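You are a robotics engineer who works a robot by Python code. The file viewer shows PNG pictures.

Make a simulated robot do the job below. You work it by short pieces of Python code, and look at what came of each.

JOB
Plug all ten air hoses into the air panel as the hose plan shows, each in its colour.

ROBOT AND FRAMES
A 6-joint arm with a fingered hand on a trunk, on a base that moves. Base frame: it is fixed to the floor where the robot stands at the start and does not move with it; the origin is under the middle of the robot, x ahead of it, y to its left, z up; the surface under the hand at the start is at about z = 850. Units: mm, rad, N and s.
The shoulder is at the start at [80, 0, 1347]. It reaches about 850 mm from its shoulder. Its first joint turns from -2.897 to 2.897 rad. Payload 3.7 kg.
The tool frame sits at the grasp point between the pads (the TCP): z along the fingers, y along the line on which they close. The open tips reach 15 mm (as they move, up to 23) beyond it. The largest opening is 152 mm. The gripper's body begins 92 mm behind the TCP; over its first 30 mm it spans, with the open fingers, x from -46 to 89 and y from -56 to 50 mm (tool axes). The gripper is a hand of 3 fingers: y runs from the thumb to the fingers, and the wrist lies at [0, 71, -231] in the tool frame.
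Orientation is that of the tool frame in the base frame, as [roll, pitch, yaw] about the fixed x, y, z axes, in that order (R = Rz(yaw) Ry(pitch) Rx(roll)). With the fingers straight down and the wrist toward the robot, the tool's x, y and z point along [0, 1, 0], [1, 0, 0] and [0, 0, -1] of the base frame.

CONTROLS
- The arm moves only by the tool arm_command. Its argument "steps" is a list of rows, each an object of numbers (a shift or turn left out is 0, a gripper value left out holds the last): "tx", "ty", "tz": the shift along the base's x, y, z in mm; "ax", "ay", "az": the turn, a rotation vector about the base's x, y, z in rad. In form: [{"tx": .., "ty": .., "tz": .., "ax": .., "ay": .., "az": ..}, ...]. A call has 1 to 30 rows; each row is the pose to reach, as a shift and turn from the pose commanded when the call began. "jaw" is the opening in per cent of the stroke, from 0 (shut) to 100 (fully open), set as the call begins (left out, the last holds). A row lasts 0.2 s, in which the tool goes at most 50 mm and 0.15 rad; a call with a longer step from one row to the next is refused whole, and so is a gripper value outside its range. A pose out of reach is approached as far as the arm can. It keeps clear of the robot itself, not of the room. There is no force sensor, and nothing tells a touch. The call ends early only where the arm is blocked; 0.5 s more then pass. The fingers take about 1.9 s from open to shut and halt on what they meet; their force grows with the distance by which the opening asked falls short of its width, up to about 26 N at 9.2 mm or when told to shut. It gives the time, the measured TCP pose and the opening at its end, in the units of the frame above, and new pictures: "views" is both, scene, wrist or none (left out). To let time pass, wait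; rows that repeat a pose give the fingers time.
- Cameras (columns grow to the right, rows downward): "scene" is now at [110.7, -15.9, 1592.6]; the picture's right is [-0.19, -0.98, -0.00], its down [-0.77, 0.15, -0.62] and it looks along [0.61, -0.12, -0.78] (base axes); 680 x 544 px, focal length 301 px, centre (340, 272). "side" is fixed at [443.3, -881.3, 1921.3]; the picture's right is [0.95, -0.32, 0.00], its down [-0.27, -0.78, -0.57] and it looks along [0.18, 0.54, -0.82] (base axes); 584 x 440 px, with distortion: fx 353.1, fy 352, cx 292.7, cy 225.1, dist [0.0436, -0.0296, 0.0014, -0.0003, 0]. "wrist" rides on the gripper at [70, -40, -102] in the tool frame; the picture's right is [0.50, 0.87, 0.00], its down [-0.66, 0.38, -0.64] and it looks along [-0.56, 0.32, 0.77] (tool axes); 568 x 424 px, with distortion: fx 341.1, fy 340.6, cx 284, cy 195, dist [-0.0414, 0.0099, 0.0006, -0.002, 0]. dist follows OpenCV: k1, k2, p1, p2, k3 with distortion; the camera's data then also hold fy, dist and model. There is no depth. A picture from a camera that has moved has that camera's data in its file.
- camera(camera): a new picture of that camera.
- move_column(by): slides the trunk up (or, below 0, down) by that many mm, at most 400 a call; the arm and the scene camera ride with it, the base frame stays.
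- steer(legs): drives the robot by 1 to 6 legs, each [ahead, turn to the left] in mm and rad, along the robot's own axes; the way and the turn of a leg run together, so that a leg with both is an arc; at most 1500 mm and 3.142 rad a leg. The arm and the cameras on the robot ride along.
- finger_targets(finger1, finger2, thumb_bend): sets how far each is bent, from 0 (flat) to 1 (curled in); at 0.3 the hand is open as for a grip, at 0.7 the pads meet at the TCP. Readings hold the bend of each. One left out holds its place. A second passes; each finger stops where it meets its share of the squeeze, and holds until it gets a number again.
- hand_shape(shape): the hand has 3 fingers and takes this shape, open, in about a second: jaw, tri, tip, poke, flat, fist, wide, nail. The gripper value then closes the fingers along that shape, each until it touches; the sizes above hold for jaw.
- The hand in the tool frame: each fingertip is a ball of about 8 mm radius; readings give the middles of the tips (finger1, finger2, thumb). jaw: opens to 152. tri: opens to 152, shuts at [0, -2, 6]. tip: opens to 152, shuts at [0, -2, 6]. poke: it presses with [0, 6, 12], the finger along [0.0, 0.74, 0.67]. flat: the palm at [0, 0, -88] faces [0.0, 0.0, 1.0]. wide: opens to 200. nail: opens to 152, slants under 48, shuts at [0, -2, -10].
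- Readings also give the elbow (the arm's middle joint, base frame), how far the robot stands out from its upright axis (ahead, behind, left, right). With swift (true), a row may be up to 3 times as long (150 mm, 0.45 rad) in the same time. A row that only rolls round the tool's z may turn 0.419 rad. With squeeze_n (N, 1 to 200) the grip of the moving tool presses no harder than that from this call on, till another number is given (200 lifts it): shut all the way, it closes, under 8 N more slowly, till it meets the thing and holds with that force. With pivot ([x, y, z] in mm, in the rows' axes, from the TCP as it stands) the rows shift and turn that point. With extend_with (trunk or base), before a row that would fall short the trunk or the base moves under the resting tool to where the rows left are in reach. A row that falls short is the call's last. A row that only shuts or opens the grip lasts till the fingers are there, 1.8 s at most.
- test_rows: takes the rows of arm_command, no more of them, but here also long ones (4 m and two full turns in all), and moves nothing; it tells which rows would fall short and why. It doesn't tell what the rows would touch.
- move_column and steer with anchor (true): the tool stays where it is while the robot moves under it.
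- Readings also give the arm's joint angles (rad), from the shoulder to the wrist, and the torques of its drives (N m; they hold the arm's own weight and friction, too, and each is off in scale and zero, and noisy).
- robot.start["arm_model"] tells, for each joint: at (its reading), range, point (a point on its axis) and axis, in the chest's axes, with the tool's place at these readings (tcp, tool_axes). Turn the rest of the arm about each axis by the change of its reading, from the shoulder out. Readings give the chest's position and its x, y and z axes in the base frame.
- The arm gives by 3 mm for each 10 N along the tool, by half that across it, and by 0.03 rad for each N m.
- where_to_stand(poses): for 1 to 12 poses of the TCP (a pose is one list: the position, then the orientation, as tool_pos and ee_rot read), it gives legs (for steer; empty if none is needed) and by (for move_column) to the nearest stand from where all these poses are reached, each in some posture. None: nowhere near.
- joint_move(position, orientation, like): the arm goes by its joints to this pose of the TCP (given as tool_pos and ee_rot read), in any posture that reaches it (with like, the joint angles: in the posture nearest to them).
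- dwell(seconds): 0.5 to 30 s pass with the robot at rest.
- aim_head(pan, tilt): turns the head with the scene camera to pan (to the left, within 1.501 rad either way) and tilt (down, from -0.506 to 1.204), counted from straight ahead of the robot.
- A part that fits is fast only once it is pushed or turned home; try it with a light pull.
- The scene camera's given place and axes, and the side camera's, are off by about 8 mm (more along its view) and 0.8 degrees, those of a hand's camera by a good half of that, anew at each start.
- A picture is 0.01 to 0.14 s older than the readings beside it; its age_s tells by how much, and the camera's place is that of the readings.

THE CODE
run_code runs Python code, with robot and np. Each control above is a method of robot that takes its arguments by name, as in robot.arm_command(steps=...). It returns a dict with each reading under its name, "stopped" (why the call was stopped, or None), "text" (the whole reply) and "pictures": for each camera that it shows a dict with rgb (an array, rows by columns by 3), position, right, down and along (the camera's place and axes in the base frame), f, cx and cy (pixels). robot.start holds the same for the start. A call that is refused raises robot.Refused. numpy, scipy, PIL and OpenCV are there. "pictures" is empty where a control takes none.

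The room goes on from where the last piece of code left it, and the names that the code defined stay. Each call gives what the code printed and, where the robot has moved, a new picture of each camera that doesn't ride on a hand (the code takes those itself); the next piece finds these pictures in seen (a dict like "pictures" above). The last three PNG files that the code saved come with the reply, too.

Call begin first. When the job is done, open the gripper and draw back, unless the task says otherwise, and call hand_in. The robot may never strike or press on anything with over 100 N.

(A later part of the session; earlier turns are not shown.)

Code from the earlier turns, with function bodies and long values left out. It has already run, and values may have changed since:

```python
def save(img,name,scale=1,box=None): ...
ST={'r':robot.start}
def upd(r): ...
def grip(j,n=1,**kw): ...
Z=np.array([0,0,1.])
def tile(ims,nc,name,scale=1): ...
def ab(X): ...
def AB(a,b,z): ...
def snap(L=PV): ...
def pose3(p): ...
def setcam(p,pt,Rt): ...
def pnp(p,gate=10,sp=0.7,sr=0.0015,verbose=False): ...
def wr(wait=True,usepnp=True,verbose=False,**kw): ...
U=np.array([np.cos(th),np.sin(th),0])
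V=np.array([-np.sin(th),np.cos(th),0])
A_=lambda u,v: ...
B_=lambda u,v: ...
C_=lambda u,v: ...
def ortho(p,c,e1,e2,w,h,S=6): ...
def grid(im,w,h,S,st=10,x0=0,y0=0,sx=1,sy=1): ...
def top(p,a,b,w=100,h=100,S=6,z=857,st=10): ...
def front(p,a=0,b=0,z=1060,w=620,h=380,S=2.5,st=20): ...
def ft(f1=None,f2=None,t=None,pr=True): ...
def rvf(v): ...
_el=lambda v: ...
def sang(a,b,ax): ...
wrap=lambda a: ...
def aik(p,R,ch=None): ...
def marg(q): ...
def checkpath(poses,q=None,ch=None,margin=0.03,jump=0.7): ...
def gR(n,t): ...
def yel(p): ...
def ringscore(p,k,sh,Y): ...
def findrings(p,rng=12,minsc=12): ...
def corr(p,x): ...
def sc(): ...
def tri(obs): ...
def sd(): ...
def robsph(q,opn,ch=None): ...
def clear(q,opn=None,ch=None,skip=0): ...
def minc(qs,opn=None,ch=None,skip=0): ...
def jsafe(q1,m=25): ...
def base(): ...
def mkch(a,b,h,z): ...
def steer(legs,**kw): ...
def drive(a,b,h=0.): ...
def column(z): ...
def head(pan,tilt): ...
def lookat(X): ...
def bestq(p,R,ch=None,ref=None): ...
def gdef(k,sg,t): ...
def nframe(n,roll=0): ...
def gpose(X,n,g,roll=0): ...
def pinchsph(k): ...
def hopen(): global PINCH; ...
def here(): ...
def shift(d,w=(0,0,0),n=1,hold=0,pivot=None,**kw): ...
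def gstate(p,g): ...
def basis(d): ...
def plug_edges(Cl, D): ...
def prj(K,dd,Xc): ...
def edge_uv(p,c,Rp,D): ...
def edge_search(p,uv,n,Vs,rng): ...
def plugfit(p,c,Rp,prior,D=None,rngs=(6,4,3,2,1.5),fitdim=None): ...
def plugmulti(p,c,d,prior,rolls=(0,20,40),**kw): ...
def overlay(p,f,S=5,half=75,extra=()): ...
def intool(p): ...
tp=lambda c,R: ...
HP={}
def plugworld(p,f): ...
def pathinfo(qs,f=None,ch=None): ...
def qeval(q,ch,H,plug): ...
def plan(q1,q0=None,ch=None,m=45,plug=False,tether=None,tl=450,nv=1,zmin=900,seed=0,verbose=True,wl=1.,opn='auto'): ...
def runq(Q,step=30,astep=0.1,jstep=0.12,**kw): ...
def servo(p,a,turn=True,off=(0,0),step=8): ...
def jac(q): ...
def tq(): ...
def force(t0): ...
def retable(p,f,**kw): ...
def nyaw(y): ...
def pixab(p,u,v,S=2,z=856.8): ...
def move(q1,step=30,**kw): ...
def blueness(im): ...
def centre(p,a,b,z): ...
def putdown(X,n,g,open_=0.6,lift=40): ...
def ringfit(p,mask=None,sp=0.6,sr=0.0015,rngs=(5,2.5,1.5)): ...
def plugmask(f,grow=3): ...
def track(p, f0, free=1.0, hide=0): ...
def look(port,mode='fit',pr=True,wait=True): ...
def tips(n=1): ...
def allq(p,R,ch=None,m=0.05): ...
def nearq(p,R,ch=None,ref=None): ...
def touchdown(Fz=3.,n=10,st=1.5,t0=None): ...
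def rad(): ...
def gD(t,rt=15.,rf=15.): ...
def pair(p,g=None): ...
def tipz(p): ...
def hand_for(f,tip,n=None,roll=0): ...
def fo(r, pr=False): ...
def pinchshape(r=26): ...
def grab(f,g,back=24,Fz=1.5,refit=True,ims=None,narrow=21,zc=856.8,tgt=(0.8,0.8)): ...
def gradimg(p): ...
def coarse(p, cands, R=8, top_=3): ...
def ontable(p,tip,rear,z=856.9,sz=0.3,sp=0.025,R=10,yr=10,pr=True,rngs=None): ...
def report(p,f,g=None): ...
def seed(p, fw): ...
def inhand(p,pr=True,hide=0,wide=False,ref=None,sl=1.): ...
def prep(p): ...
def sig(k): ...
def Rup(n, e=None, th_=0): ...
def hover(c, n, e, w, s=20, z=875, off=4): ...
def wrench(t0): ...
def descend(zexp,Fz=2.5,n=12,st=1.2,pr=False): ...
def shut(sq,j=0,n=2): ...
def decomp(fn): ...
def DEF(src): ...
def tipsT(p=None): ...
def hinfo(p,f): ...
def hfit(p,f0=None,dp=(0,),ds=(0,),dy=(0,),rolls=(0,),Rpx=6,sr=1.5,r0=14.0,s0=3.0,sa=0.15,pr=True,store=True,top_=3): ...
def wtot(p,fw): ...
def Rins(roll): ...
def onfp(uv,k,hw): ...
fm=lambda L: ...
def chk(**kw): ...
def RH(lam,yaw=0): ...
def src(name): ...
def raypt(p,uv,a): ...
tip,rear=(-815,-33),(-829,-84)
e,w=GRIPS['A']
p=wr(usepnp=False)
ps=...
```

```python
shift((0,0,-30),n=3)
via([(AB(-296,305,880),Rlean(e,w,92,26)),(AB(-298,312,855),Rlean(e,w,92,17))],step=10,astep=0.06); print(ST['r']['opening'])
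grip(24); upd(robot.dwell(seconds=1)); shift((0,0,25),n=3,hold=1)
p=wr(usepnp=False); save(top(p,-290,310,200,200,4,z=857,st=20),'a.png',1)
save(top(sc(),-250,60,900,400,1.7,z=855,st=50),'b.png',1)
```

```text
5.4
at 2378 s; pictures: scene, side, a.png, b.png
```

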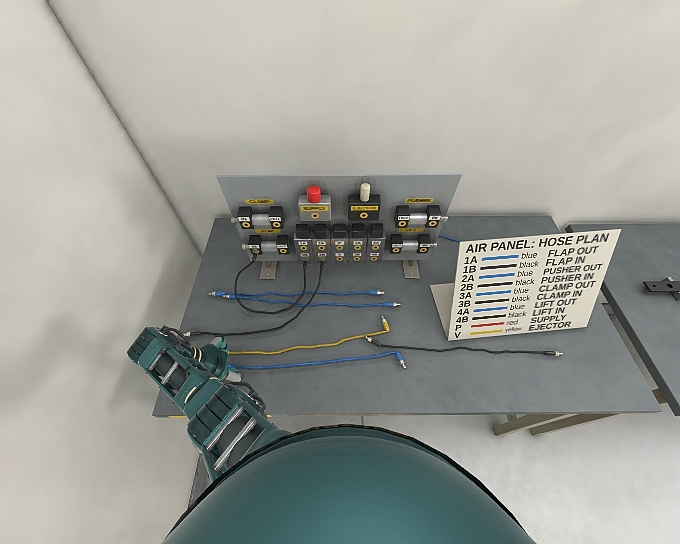

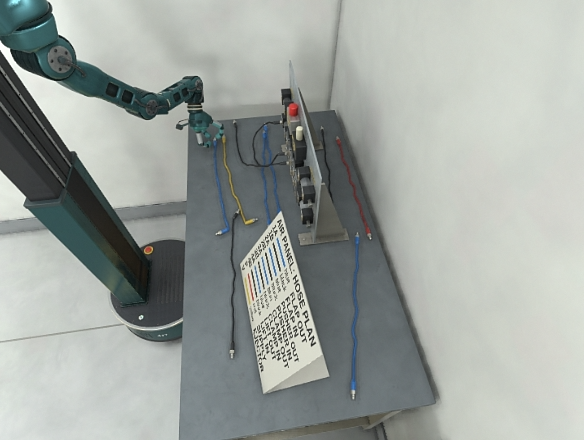

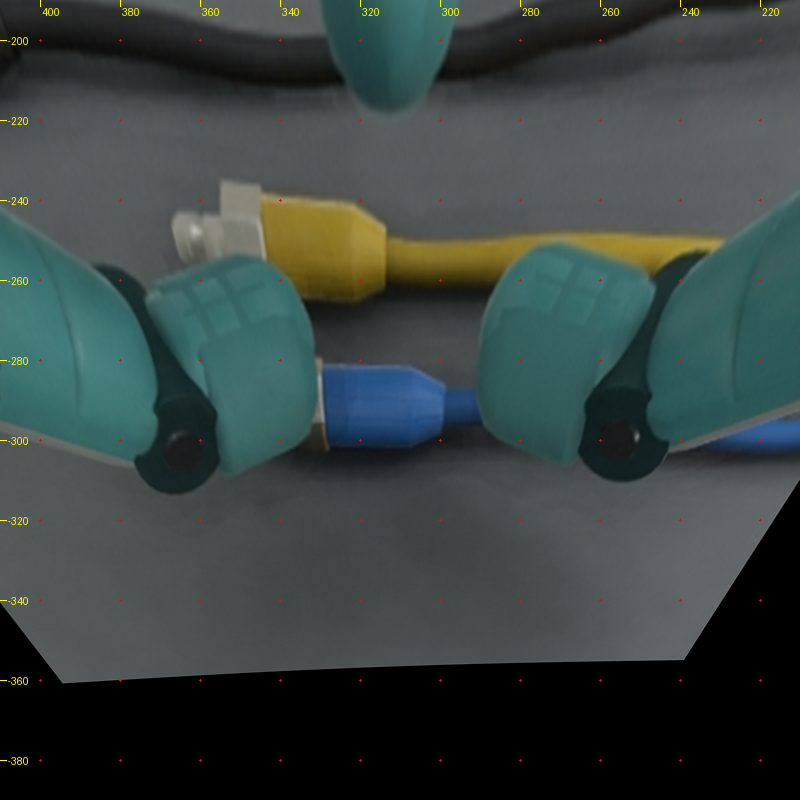

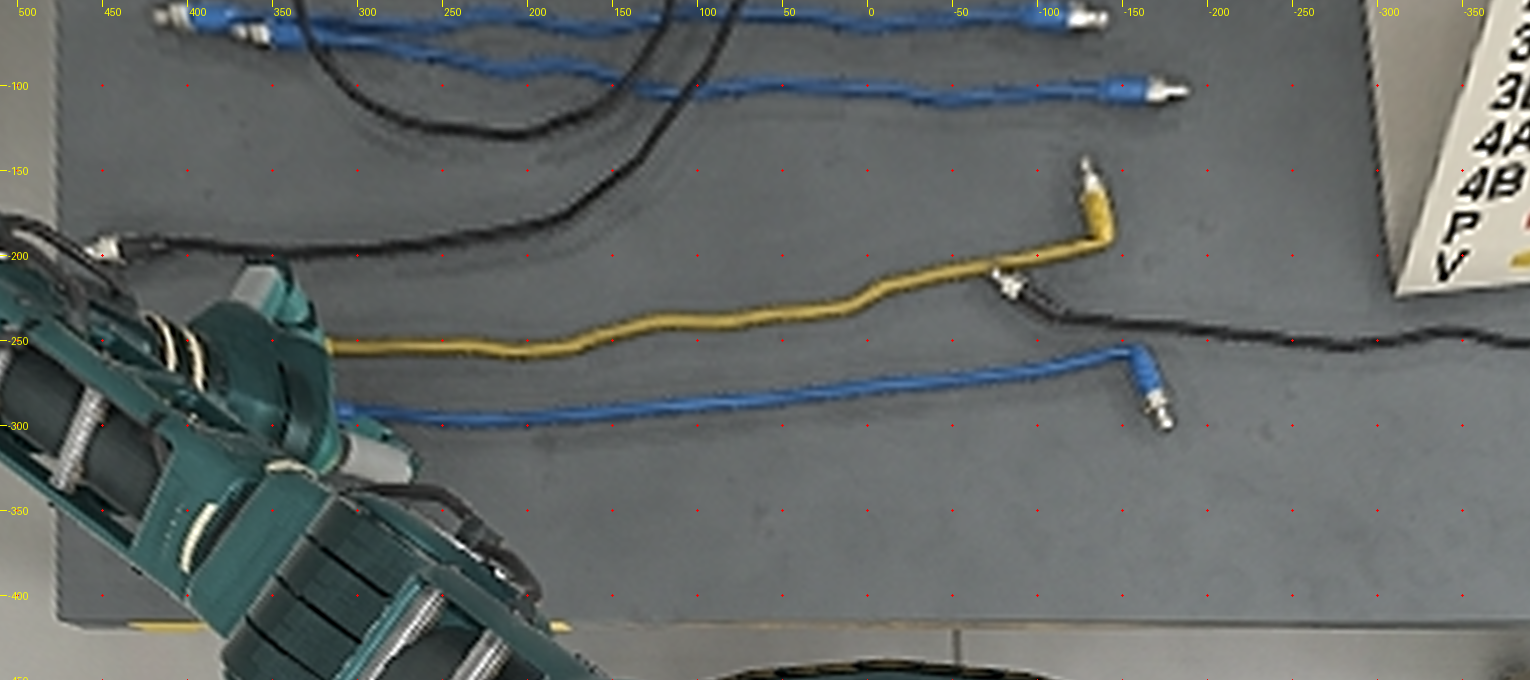

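```python
DEF('''
def arc(n=9,Ft=4.5,over=1.05):
    E=HP['E']; port=E['port']; f=HP['f']; p=E['p']; d0=p['dw']; L=f['s']+10.6; ims=[]; E['ok']=True
    w=logR(E['fin'][1]@E['ent'][1].T); th0=np.degrees(np.arccos(d0@U))
    ex=lambda th:np.interp(th,[0,10,20,30,45],[2.0,1.2,0.6,0.3,0])
    ax=np.cross(d0,U); ax/=np.linalg.norm(ax); dd=lambda t:rv(ax*np.radians(th0)*t)@d0
    pos=lambda t:ex(th0*(1-t))*U-L*dd(t); corr=0.8; g=f['c']-f['s']*f['d']; back=np.zeros(3); ep=None; Fp0=0
    for i in range(n):
        t=over*(i+1)/n; d=dd(t); tc=min(t,1)
        turn(w/n,g,n=1,hold=2,d=pos(t)-pos(over*i/n)+corr*d-back); back=np.zeros(3)
        p=wr(usepnp=False); HP['f']=repiv(f,f['phi']+(E['lam1']-f['phi'])*tc); ringfit(p,plugmask(HP['f']))
        F=force(E['ta']*(1-tc)+E['tb']*tc); T=tipsT(p)
        e=ab(p['tp']+p['tR']@T[:2].mean(0))-ab(PORT[port]); u=-(e-pan(E['RO']@Z*3.0)); u/=np.linalg.norm(u); th=np.degrees(np.arccos(u[0]))
        Fa=F@u; Fp=F-Fa*u; Fpn=np.linalg.norm(Fp); corr=float(np.clip((np.clip(1.9*Fpn,Ft,11)-Fa)*0.45,-1,2.2))
        print('  arc',e.round(1),'|%.1f| th %.0f'%(np.linalg.norm(e),th),'F',F.round(1),'Fa %.1f Fp %.1f'%(Fa,Fpn),'gap %.1f'%np.linalg.norm(T[0]-T[1]))
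        ims.append(ballview(p,port,S=3,half=60))
        if (Fa<1.0 and t<0.7) or (ep is not None and th>9 and np.linalg.norm(ep)-np.linalg.norm(e)>2.6 and Fpn<0.5*Fp0): print('  ball lost?'); E['ok']=False; break
        ep=e; Fp0=Fpn
        if 6<th<17 and Fpn>1.5:
            v=-0.7*Fp; back=v[0]*U+v[1]*V+v[2]*Z; shift(back+0.8*d,hold=2)
        if th<4: break
    return ims
def press(Fmax=23,n=16,step=2.4,o=3.5):
    E=HP['E']; port=E['port']; t0=E['tb']; tgt=pan(E['RO']@Z*o)[1:]; ims=[]; p=pstat(port,t0,3); prev=p; click=0; E['lost']=False
    for i in range(n):
        lat=np.clip(-0.5*(p['e'][1:]-tgt)-0.06*p['Fw'][1:],-1.2,1.2)
        shift(step*U+lat[0]*V+lat[1]*Z,hold=2); p=pstat(port,t0,3); ims.append(p['w'])
        if prev['Fw'][0]>13 and p['Fw'][0]<prev['Fw'][0]+0.5 and p['e'][0]-prev['e'][0]>1.8: click=i+1; print('  click')
        prev=p
        if p['Fw'][0]>Fmax or (click and (i+1>=click+1)) or handa(p['tp'],p['tR'])>-1: break
        if p['dep']<4 and p['Fw'][0]>14: print('  not in the hole'); E['lost']=True; break
        if p['dep']>12.5 and p['Fw'][0]<6 and not click: print('  no resistance: ball lost'); E['lost']=True; break
    E['p']=p; E['click']=click; print('handa %.1f'%handa(p['tp'],p['tR']))
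    return ims
''')
shift((0,0,25),n=2); column(1470)
tip,rear=(-291,352),(-291,299); pickopts(tip,rear,[0,100,200])
```

```text
!! None [('out of reach, approached as far as the arm can', 'row 2 (row 2: joint 5 at its end (1 is at the shoulder); short by 7.0 mm and 0.0 rad)')]
t 2378.2 pos [512.2, 352.4, 897.6] rot [2.989, 0.254, 2.447] open 36.2 q [-0.946  0.527  0.965 -0.309 -2.005 -0.106] chestz 1461.4 stop None
Traceback (most recent call last):
  File "code339", line 36, in <module>
    shift((0,0,25),n=2); column(1470)
    ~~~~~^^^^^^^^^^^^^^
  File "code32", line 8, in shift
    if bad(r): brief();raise Halt()
                       ^^^^^^^^^^^^
Halt
at 2378 s; pictures: scene, side
```

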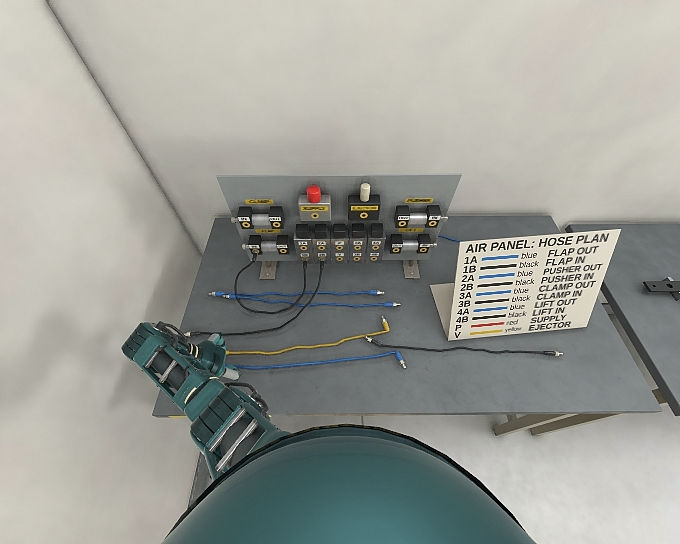

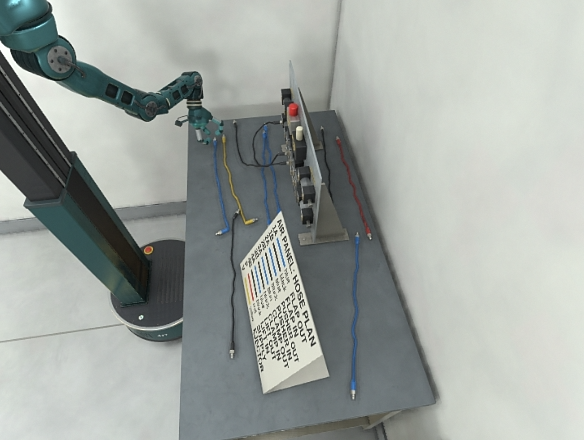

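```python
tip,rear=(-291,352),(-291,299); pickopts(tip,rear,[0,100,200])
print('yellow right'); pickopts((-141,-128),(-191,-137),[0,100,200])
decomp(sidestep)
```

```text
A plug yaw 90 single finger at yaw -0 here -1.00 stand [-765.  200. 1461.] margin 0.04
B plug yaw 90 single finger at yaw -180 here -1.00 stand [-684.    0. 1420.] margin 0.18
yellow right
A plug yaw 10 single finger at yaw -80 here -1.00 stand [-684.    0. 1461.] margin -1.00
B plug yaw 10 single finger at yaw 100 here -1.00 stand [-630    0 1470] margin 0.14
base c0 =>('a0', 'b0') =>('h0', 'z0') b b0 - =>db
abs db c1 8 bool(<) ? drive a b 0 c3 ret
abs db c1 abs a a0 - c1 np .tan hm c1 * bool(<) ?
np .arctan db a a0 - / c1 =>('h', 'a0') b0 h L3 a b h L3 a b 0 L3 L3 =>W None =>am
a0 a + 2 / abs db c1 2 / np .tan hm c1 / - =>('am', 'b0') np .sign db c1 a0 am - * np .tan hm c1 * + =>bm np .sign db c1 hm * =>s_
a0 b0 s_ neg L3 am bm s_ neg L3 am bm s_ L3 a b s_ L3 a b 0 L3 L5 =>W
curq c0 =>q np .array a0 b0 h0 L3 c1 =>w0 (1000000000.0, '') =>m
W =>w
np .linspace 0.2 1 5 c3 =>t
w0 np .array w c1 w0 - t * + =>x min m minc q L1 hopen c0 mkch x 0 [] x 1 [] x 2 [] z0 c4 c3 c2 =>m
np .array w c1 =>w0
m 0 [] 35 bool(<) ? print 'sidestep: arm too near' m c2 Halt c0
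am ? drive am bm np .arctan2 b bm - a am - c2 c3
drive a b 0 c3 ret
at 2378 s; pictures: none, as the robot has not moved
```

```python
X,R=pickposes(tip,rear,'B')[0]
q=bestq(X+40*Z,R); print(q)
move(q); upd(robot.move_column(by=-38.0,anchor=True))
p,fw=gohover(tip,rear,'B'); save(fw['ov'],'a.png',0.8); save(p['rgb'],'b.png',1.5)
```

```text
[-0.935  0.555  1.006 -0.655 -1.819 -1.248]
plan ok True min clr 29 len 226 zmax 968 
plan ok True min clr 42 len 23 zmax 922 
table plug c [-293.2  337.4  857.2] yaw 89.7 pitch -1.1 score 0.71 n 55 [0.95, 0.69, 0.67, 0.53]
at 2401 s; pictures: scene, side, a.png, b.png
```

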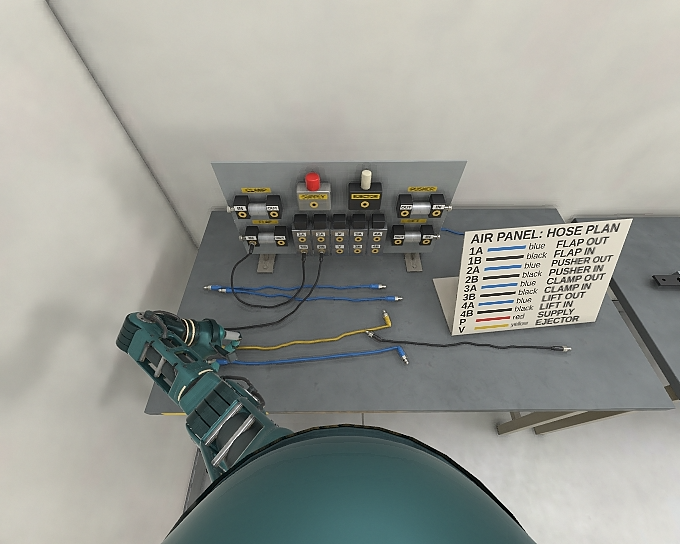

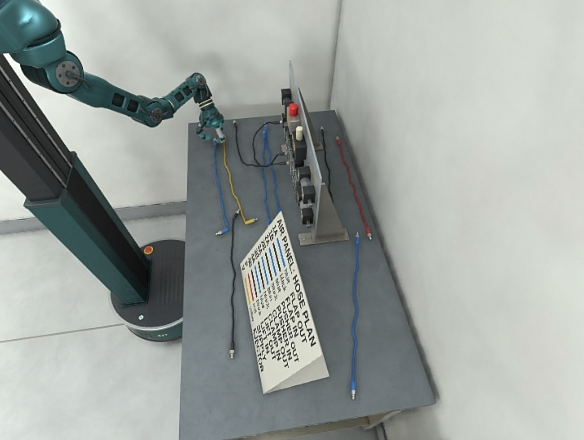

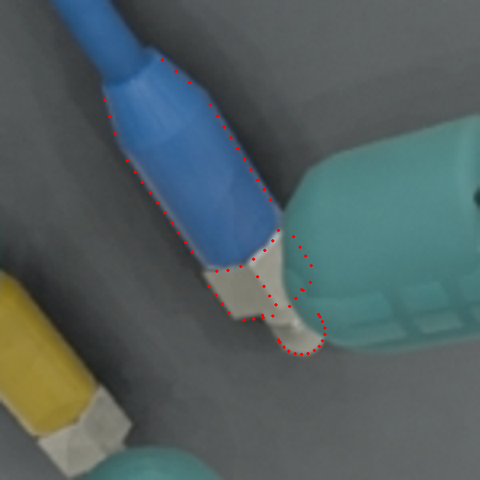

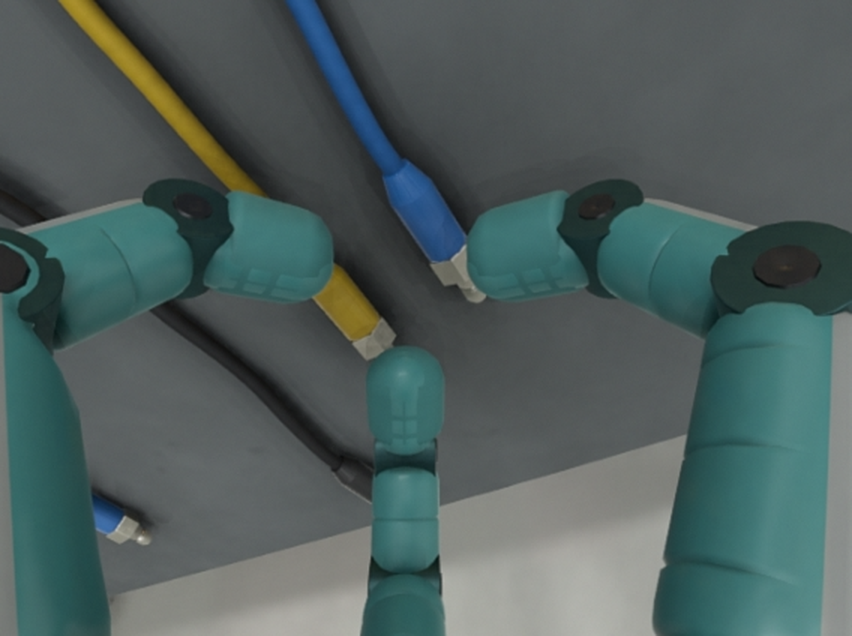

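```python
p,f=dopick(fw,s=26); HP['f']=f; save(p['rgb'],'a.png',1.2)
shift((0,0,25),n=3); upd(robot.move_column(by=45.0))
e,w=GRIPS['B']
ps=[(AB(-235,265,965),RH(30,75)),(AB(-165,205,985),RH(42,30)),(AB(-110,165,988),RH(47,0))]
ok,qs=via(ps,go=False); print(ok,[round(qm(q),2) for q in qs])
```

```text
touch at cmd z 846.1 [ 0.1 -0.4 -4.6]
tcp z 848.1
opening 15.6 [[17.6, 10.8, -9.7], [-11.8, 6.8, -9.8], [0.1, -14.3, -9.9]]
opening 11.1 [[16.3, 9.1, -9.9], [-8.0, 4.3, -12.3], [-0.3, -10.4, -12.9]]
opening 9.0 [[16.3, 9.1, -9.9], [-6.3, 3.5, -12.3], [-0.2, -8.8, -12.0]]
hand: pivot -1.4 side 4.7 s 27.1 out 1.1 offw 4.1 | tips s [25.6 21.  34.7] r [11.  11.9 11.7] score 0.68 n 46 [0.8, 0.48, 0.86, 0.96]
via: unreachable at 10 of 30 [-0.61  0.39  1.44 -0.23 -1.98 -0.91]
False [np.float64(0.16), np.float64(0.14), np.float64(0.12), np.float64(0.1), np.float64(0.08), np.float64(0.07), np.float64(0.06), np.float64(0.04), np.float64(0.04), np.float64(0.03)]
at 2414 s; pictures: scene, side, a.png
```

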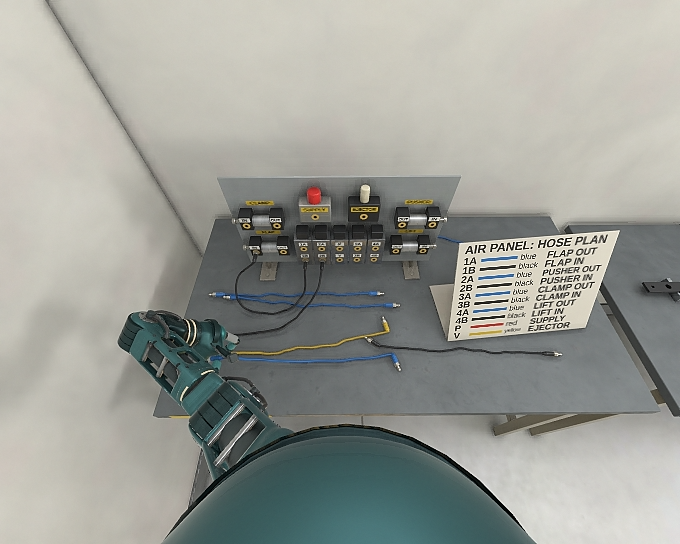

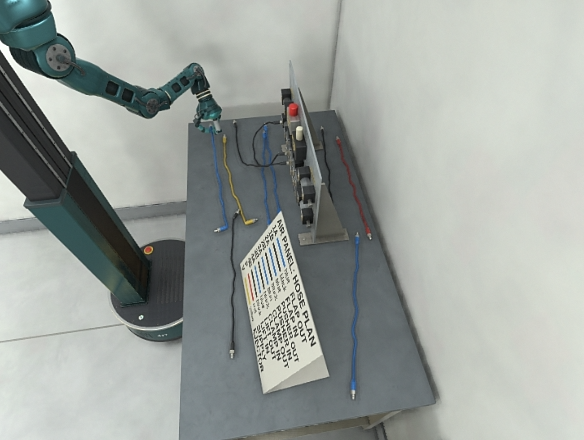

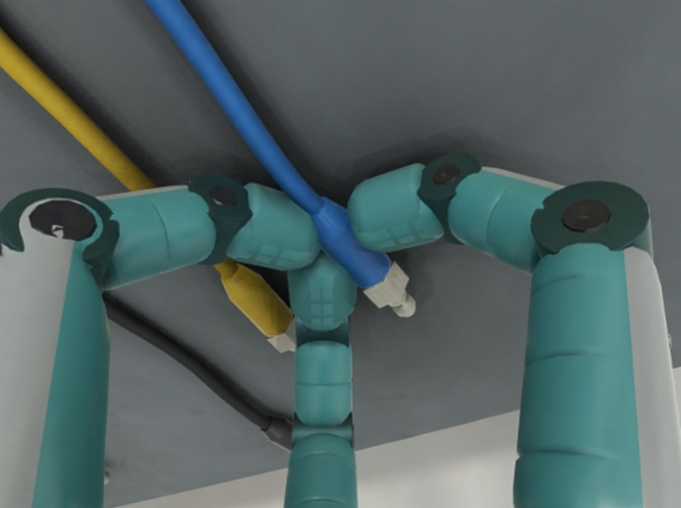

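```python
DEF('''
def jcarry(X,R,zmin=885,n=10,bulge=None,go=True,step=13):
    q1=bestq(X,R); q0=curq()
    if q1 is None: print('goal unreachable'); raise Halt()
    Q=[q0+(q1-q0)*t+(0 if bulge is None else np.sin(np.pi*t)*np.array(bulge)) for t in np.linspace(0,1,n+1)]
    tr=np.array([ab(wfk(q)[0]) for q in Q]); c=minc(Q[1:],12); m=min(qm(q) for q in Q[1:])
    print('track',[tuple(int(v) for v in x) for x in tr[::2]],'clr %.0f %s qm %.2f self %.0f'%(c[0],c[1],m,min(selfclr(q) for q in Q)))
    if not go: return Q
    if tr[1:,2].min()<min(zmin,tr[0,2]-3) or c[0]<15 or m<0: print('refused'); raise Halt()
    runq(np.array(Q),step=step); goto(X,R,hold=1)
def hchk():
    p=wr(usepnp=False); f=hfit(p,HP['f'],dp=(-8,-4,0,4,8),ds=(-2,0,2),dy=(-8,-4,0,4,8),rolls=(0,15,30,45),r0=12.5,sr=2.5); HP['f']=f; return p,f
''')
jcarry(AB(-110,165,988),RH(47,0)); toa(-640,anchor=True)
p,f=hchk(); save(p['rgb'],'a.png',1.2)
```

```text
track [(-287, 311, 923), (-242, 311, 926), (-196, 296, 938), (-155, 264, 955), (-125, 218, 973), (-110, 164, 987)] clr 57 table qm 0.20 self 212
hand: pivot -10.0 side 7.2 s 27.4 out 2.4 offw 3.6 | tips s [25.6 21.4 35.2] r [11.2 12.  11.1] score 0.56 n 51 [0.45, 0.48, 0.79, 0.83]
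at 2427 s; pictures: scene, side, a.png
```

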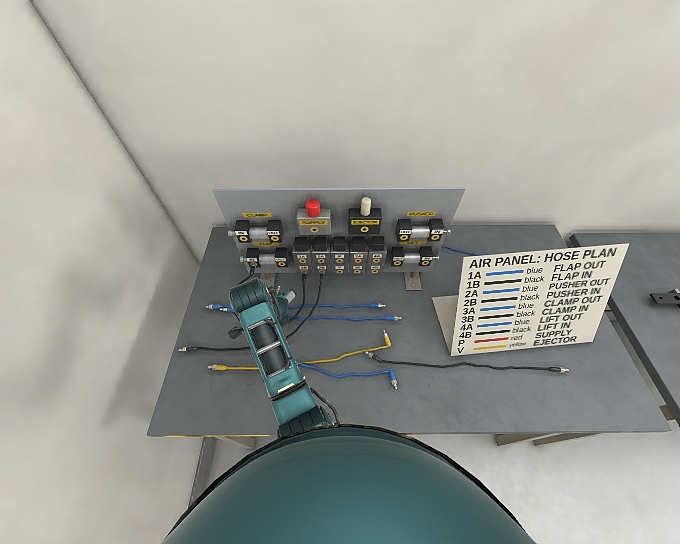

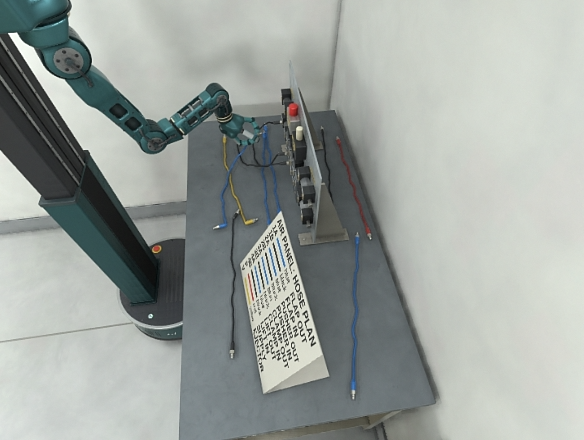

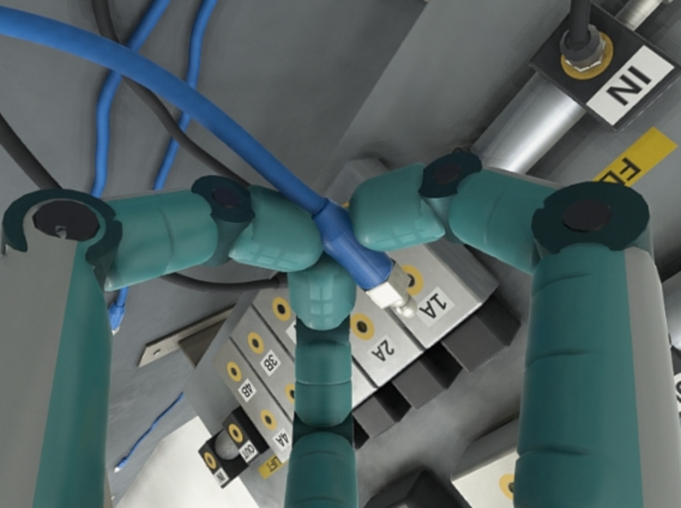

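```python
p,f=topinch(); HP['f']=f; save(p['rgb'],'b.png',1.5)
for ro in (0,10,20):
    print(ro); E=plan_entry('FO',roll=ro)
```

```text
opening 8.0 [[16.3, 9.1, -9.9], [-6.3, 3.8, -12.7], [0.4, -8.5, -12.1]]
{'thumb_bend': 0.42} bend [0.7, 0.75, 0.37] tips [[16.0, 8.1, -8.7], [-6.5, 5.0, -10.9], [0.0, -53.7, 2.1]] open 50.4
pinch: phi 0.3 side -12.8 s 23.0 out -0.1 ox 0.1 gap 22.8 score 0.64
0
ent yaw 3.0 handa -4.3 plugs (np.float64(14.5), 'FI', 'f0.2') qm 0.36 {}
fin yaw 4.0 handa -6.3 plugs (np.float64(32.2), 'FI', 'f0.1') qm 0.44 {}
10
ent yaw 3.0 handa -4.3 plugs (np.float64(22.3), 'FI', 'f0.1') qm 0.4 {}
fin yaw 4.0 handa -6.3 plugs (np.float64(39.0), '1B', 'f1.1') qm 0.49 {}
20
ent yaw 3.0 handa -4.3 plugs (np.float64(23.4), '1B', 'f1.2') qm 0.44 {}
fin yaw 4.0 handa -6.3 plugs (np.float64(33.6), '1B', 'f1.1') qm 0.55 {}
at 2430 s; pictures: scene, side, b.png
```

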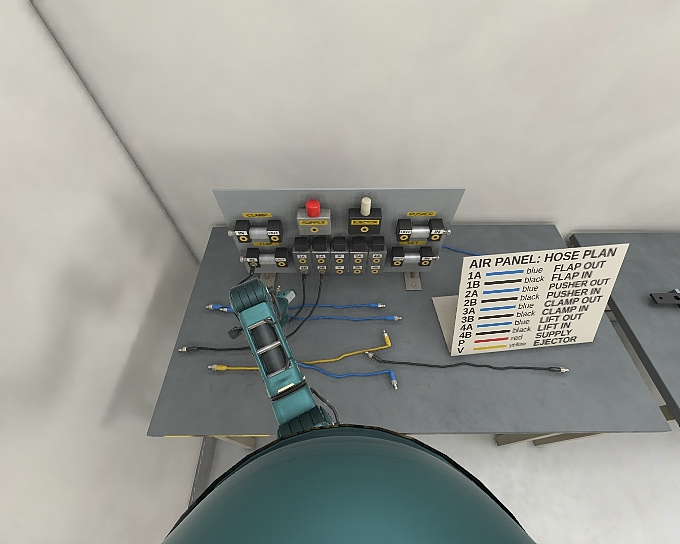

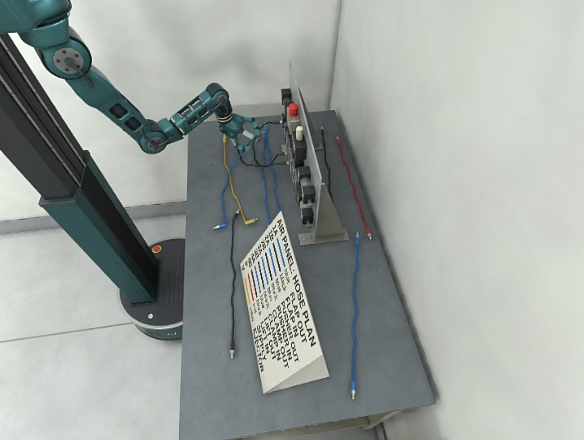

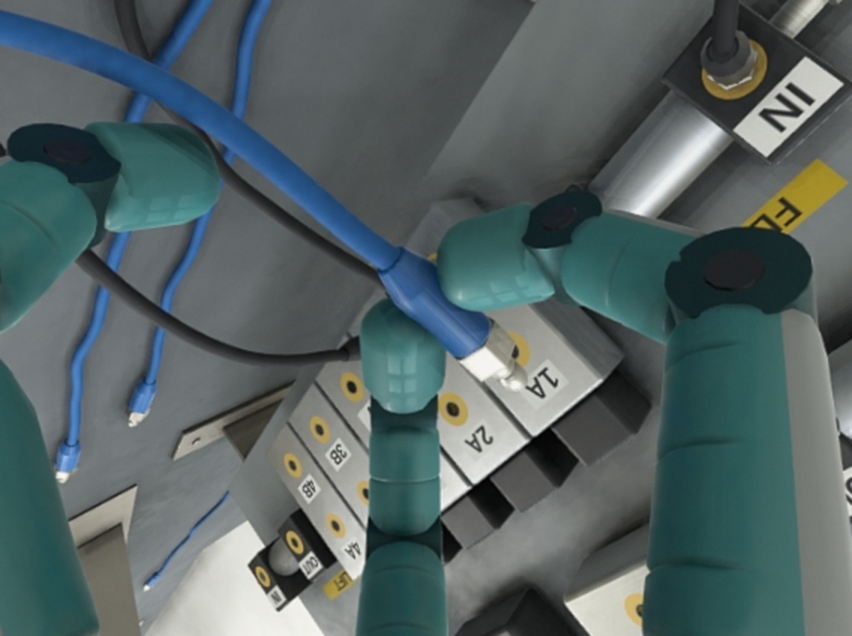

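```python
ft(t=0.15); p=wr(usepnp=False); HP['f']=pfit(p,HP['f'],1)
E=plan_entry('FO',roll=10)
p=aim(); ims=[p['w']]+feed(); print(HP['E']['in']); tile(ims[-8:],4,'a.png',0.9)
```

```text
{'thumb_bend': 0.15} bend [0.7, 0.75, 0.15] tips [[16.0, 8.1, -8.7], [-6.5, 5.0, -10.9], [0.5, -93.7, 0.2]] open 88.8
pinch: phi 0.3 side -12.7 s 23.0 out -0.1 ox 0.1 gap 22.8 score 0.65
ent yaw 3.0 handa -4.3 plugs (np.float64(22.3), 'FI', 'f0.1') qm 0.4 {}
fin yaw 4.0 handa -6.3 plugs (np.float64(39.0), '1B', 'f1.1') qm 0.49 {}
  ball [-7.7  2.2  0.4] yaw -15.7 pitch 36.5 phi 1.8 score 0.80 rings 149
  ball [-6.4  0.9 -0.2] yaw -15.3 pitch 35.8 phi 2.7 score 0.76 rings 151
  ball [-6.9  0.1 -0.3] yaw -15.4 pitch 35.6 phi 2.8 score 0.80 rings 151
  feed [-3.5  0.1  0.3] F [ 0.1  0.  -0.2] phi 3.1 sd -11.4
  feed [-1.5  0.  -0.3] F [-0.   0.1  0.1] phi 2.9 sd -11.5
  feed [-1.1 -0.  -0. ] F [-0.1 -0.2  0. ] phi 2.3 sd -11.7
  feed [-0.5 -0.1  0.1] F [ 1.9 -1.   1. ] phi 1.6 sd -11.5
  feed [-0.7  0.   0.1] F [ 2.2 -1.1  2.4] phi 2.0 sd -12.1
  feed [-0.5 -0.1  0.2] F [ 3.6 -1.5  3.1] phi 1.0 sd -9.9
True
at 2447 s; pictures: scene, side, a.png
```

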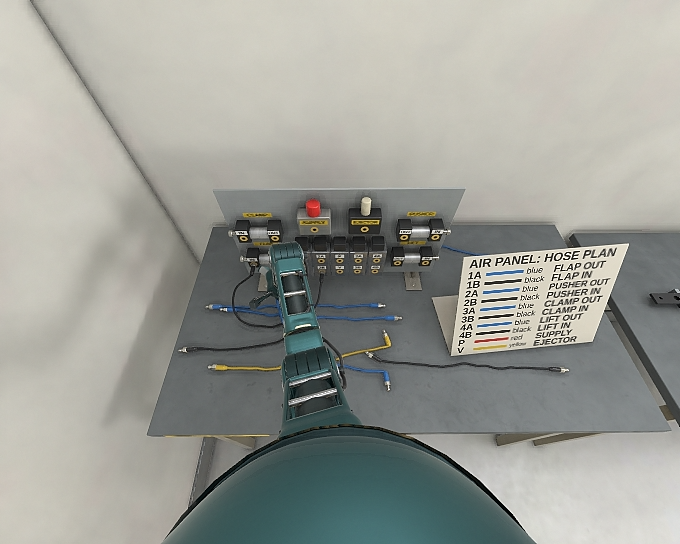

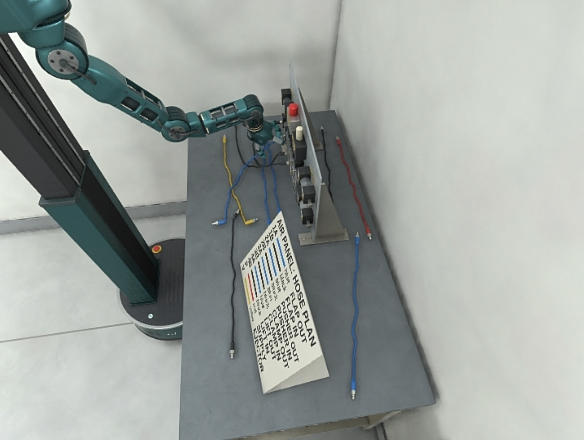

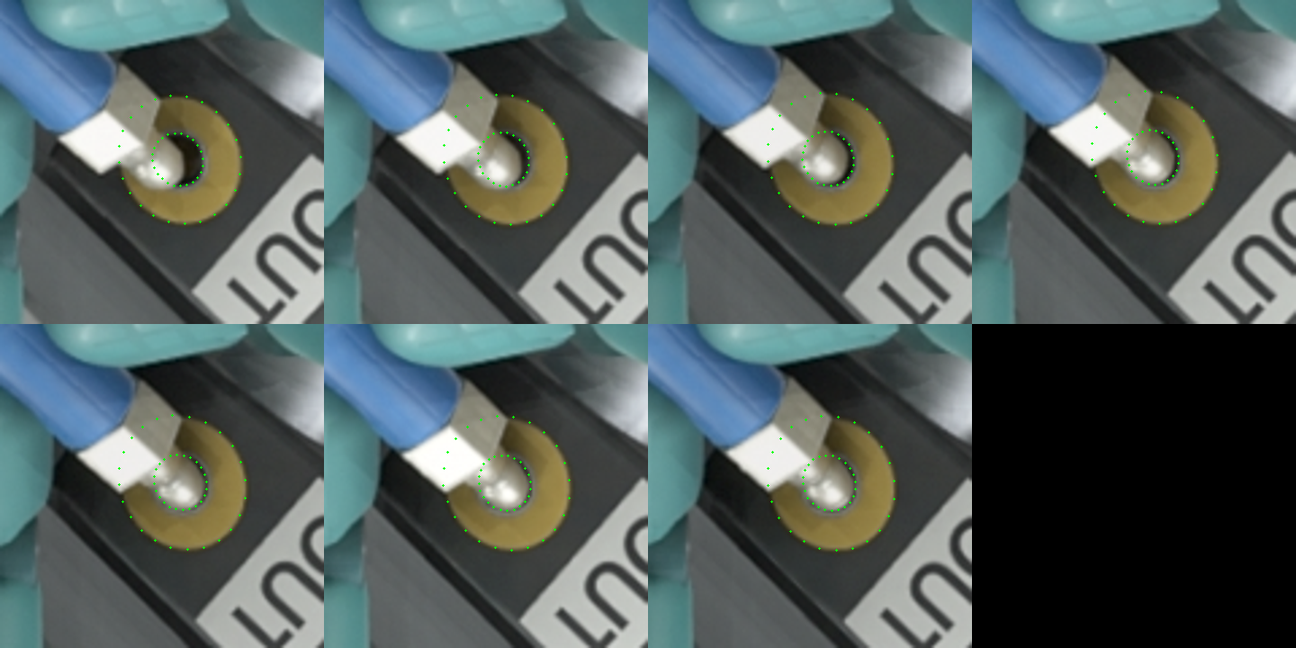

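```python
ims=arc(); print(HP['E']['ok']); tile(ims,5,'a.png',0.8)
```

```text
arc [-23.3   7.2 -20. ] |31.6| th 46 F [ 3.3 -1.6  4. ] Fa 5.4 Fp 0.6 gap 23.6
  arc [-24.9   6.  -18.3] |31.5| th 42 F [ 3.6 -1.6  4.2] Fa 5.6 Fp 1.0 gap 23.6
  arc [-26.4   5.4 -16.2] |31.5| th 37 F [ 3.5 -1.6  4.4] Fa 5.6 Fp 1.6 gap 23.6
  arc [-27.9   3.9 -13.9] |31.5| th 32 F [ 2.9 -1.5  3.5] Fa 4.5 Fp 1.7 gap 23.6
  arc [-28.3   3.7 -10.5] |30.4| th 26 F [ 3.7 -1.7  4. ] Fa 5.3 Fp 2.3 gap 23.4
  arc [-29.3   2.8  -7.6] |30.4| th 21 F [ 3.6 -1.6  3.2] Fa 4.6 Fp 2.1 gap 24.6
  arc [-29.2   1.9  -5. ] |29.7| th 16 F [ 3.6 -1.5  3.3] Fa 4.4 Fp 2.5 gap 24.6
  arc [-28.6   0.9  -2.2] |28.7| th 11 F [ 4.6 -0.9  2.9] Fa 5.1 Fp 2.1 gap 24.6
  arc [-28.   -0.5   0.3] |28.0| th 5 F [ 4.1 -1.3  3.3] Fa 4.4 Fp 3.2 gap 24.6
True
at 2460 s; pictures: scene, side, a.png
```

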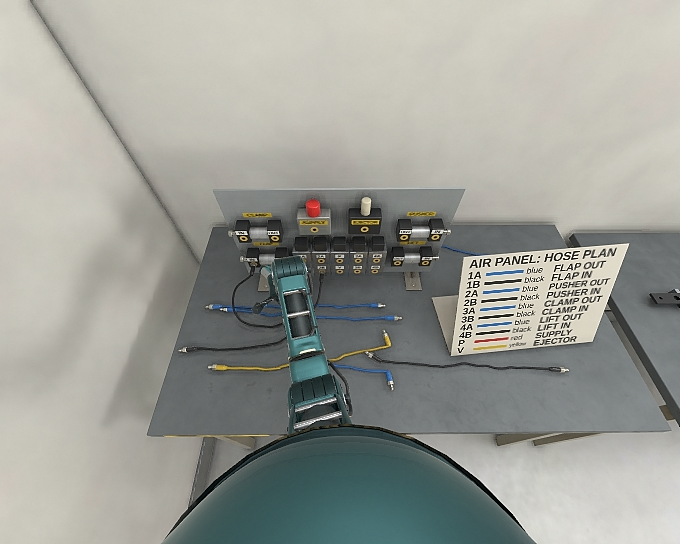

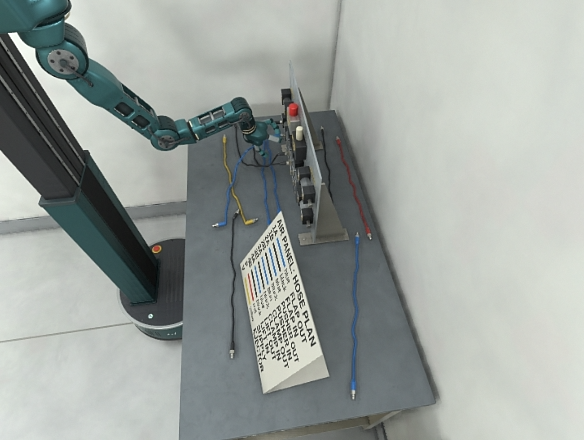

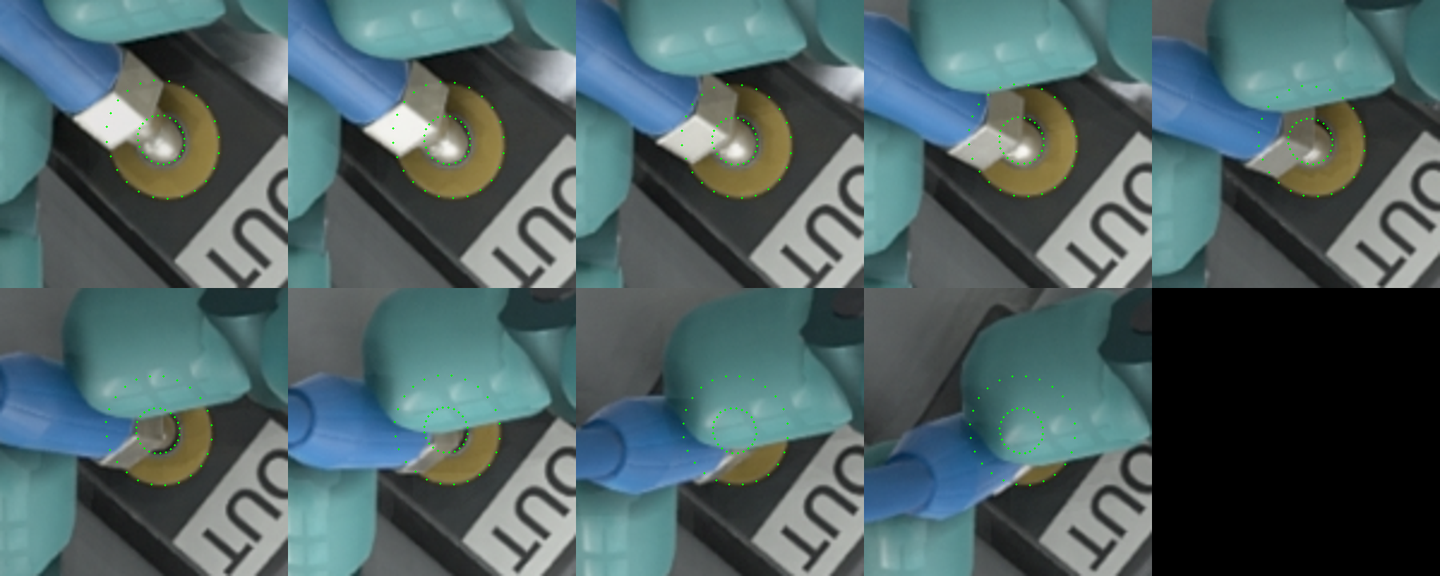

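```python
p=pstat('FO',HP['E']['tb'],3); im0=p['w']
ims=press(o=0.0,Fmax=21); tile([im0]+ims[-7:],4,'a.png',0.9)
```

```text
pinch [-28.1  -0.5   0.4] dep 7.3 F [ 4.2 -1.4  3. ] gap 24.6
pinch [-28.   -0.5   0.4] dep 7.3 F [ 4.3 -1.3  2.8] gap 24.6
pinch [-25.8   0.   -0.3] dep 9.6 F [ 4.8 -0.9  2.4] gap 24.5
pinch [-25.2   0.4  -0.2] dep 10.2 F [ 6.4 -0.9  2.6] gap 24.3
pinch [-23.9   0.1  -0.3] dep 11.5 F [ 8.9 -1.4  2.7] gap 24.3
pinch [-23.4   1.   -0.1] dep 12.0 F [10.5 -1.9  2.4] gap 24.3
pinch [-23.    0.9  -0.2] dep 12.4 F [11.9 -2.9  3. ] gap 25.1
pinch [-23.1   0.6   0.9] dep 12.3 F [14.4 -3.5  3.3] gap 22.7
pinch [-22.5   0.9  -0.2] dep 12.9 F [16.8 -4.2  3. ] gap 22.8
pinch [-18.8   0.5  -0.4] dep 16.6 F [16.  -3.8  2.5] gap 22.8
  click
handa -0.5
at 2470 s; pictures: scene, side, a.png
```

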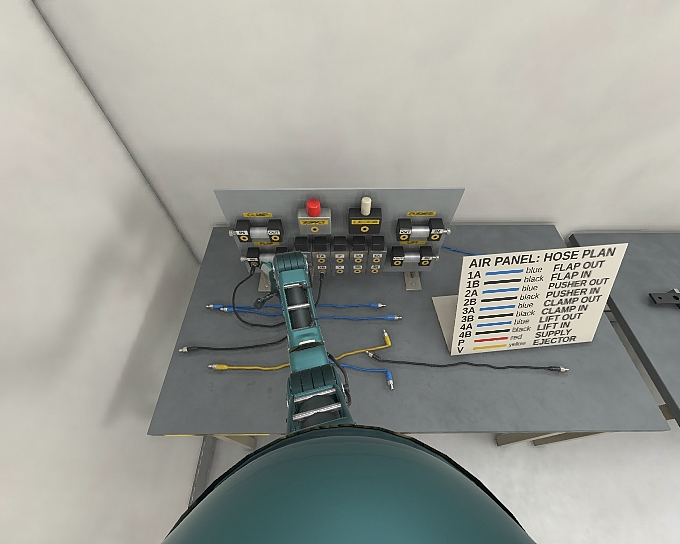

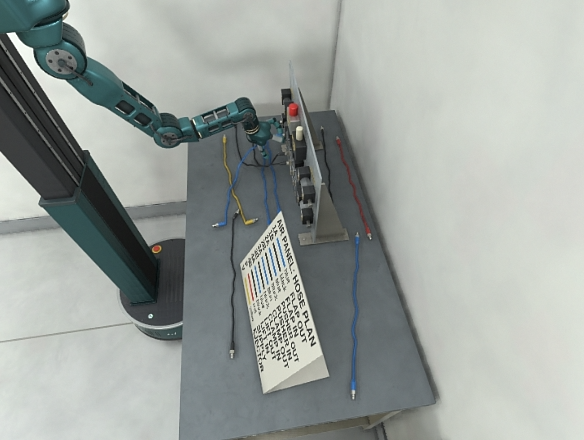

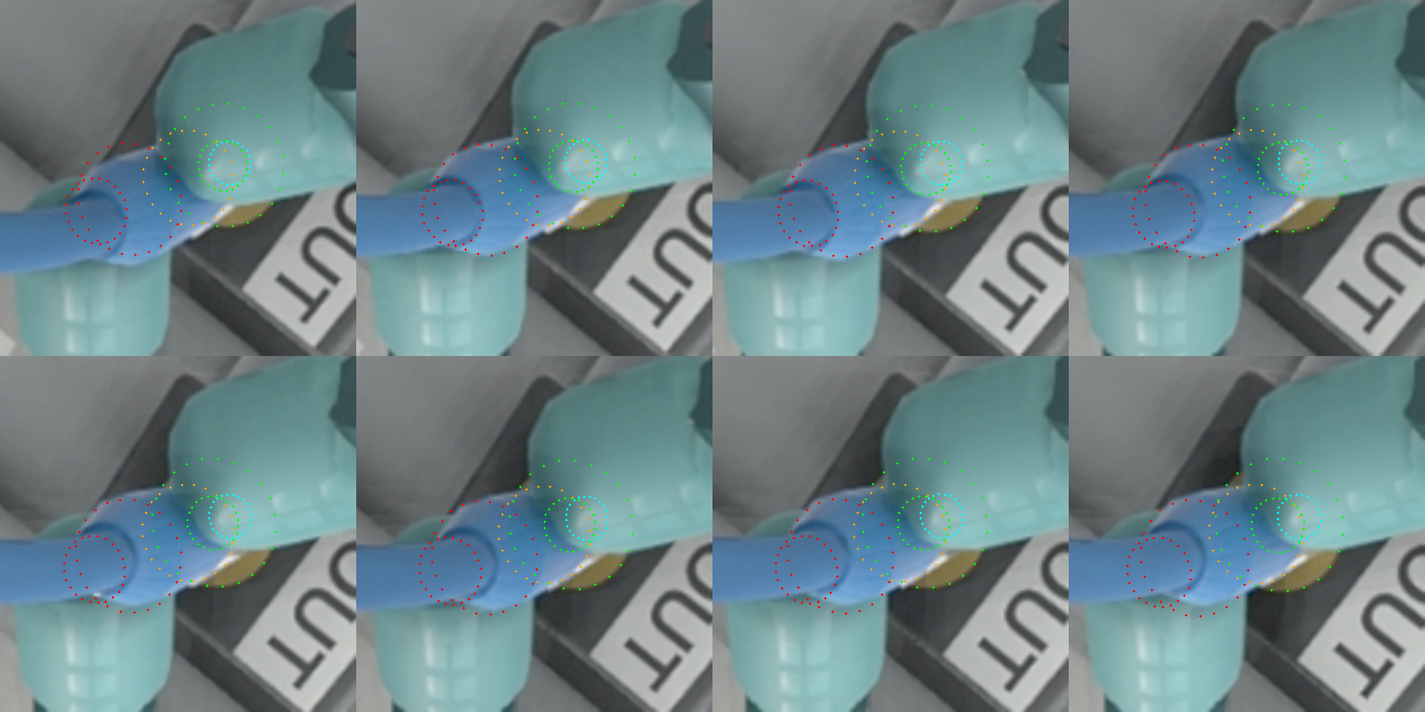

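```python
p,fs=letgo(); save(fs['ov'],'a.png',1); save(p['rgb'],'b.png',1.6)
```

```text
FO depth 11.4 yaw -4.1 pitch -2.9 score 0.49 n 62
at 2476 s; pictures: scene, side, a.png, b.png
```

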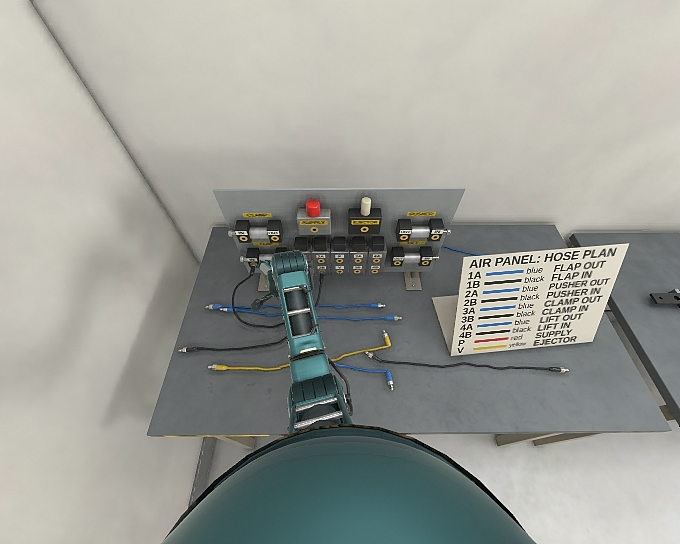

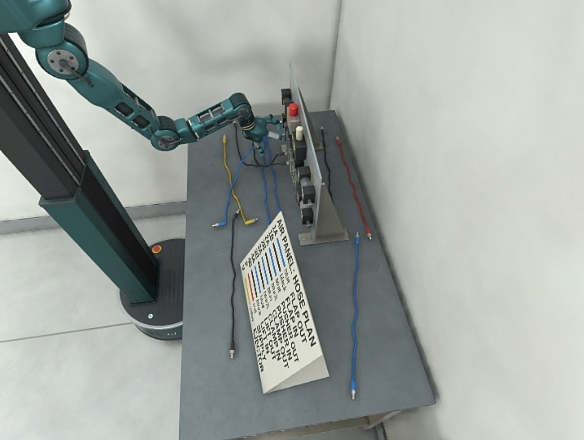

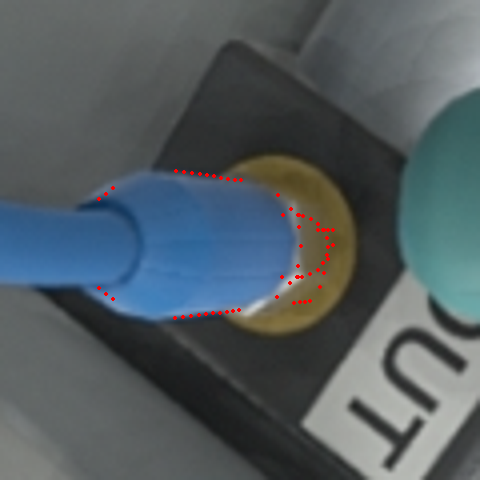

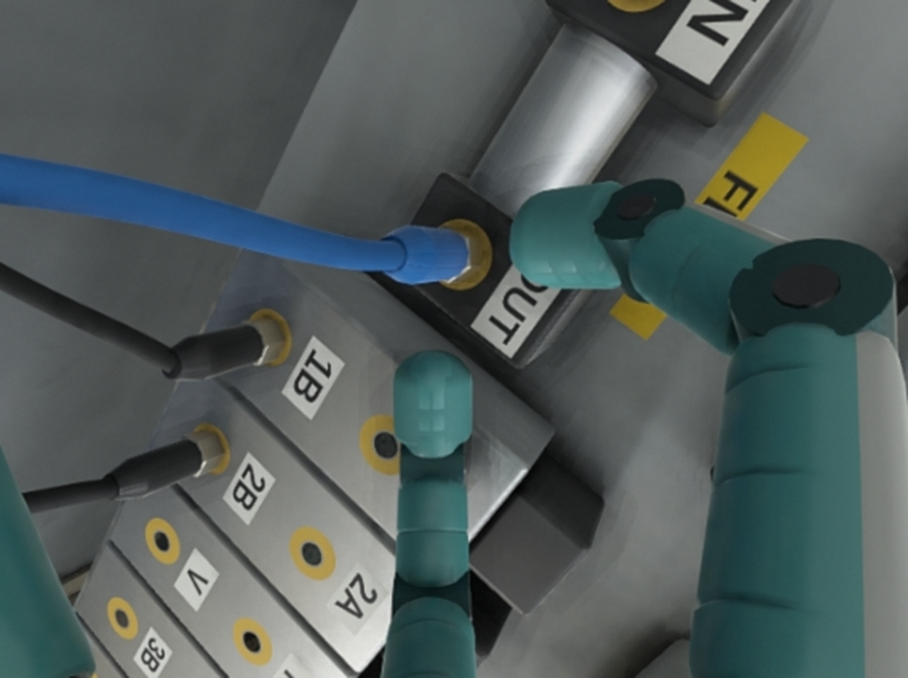

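```python
shift(-25*U+35*Z,n=4); shift(45*V+15*Z,n=4,hold=2)
p=wr(usepnp=False); ringfit(p,None); ims=[]
for k in ('FO','1B','2B'):
    fs=seatfit(p,k,deps=(10,12,14)); ims.append(fs['ov'])
tile(ims,3,'a.png',1); save(p['rgb'],'b.png',1.6)
```

```text
FO depth 13.2 yaw -5.3 pitch -2.4 score 0.54 n 70
1B depth 10.4 yaw -8.2 pitch -10.1 score 0.52 n 70
2B depth 9.3 yaw -14.3 pitch -10.5 score 0.59 n 74
at 2479 s; pictures: scene, side, a.png, b.png
```

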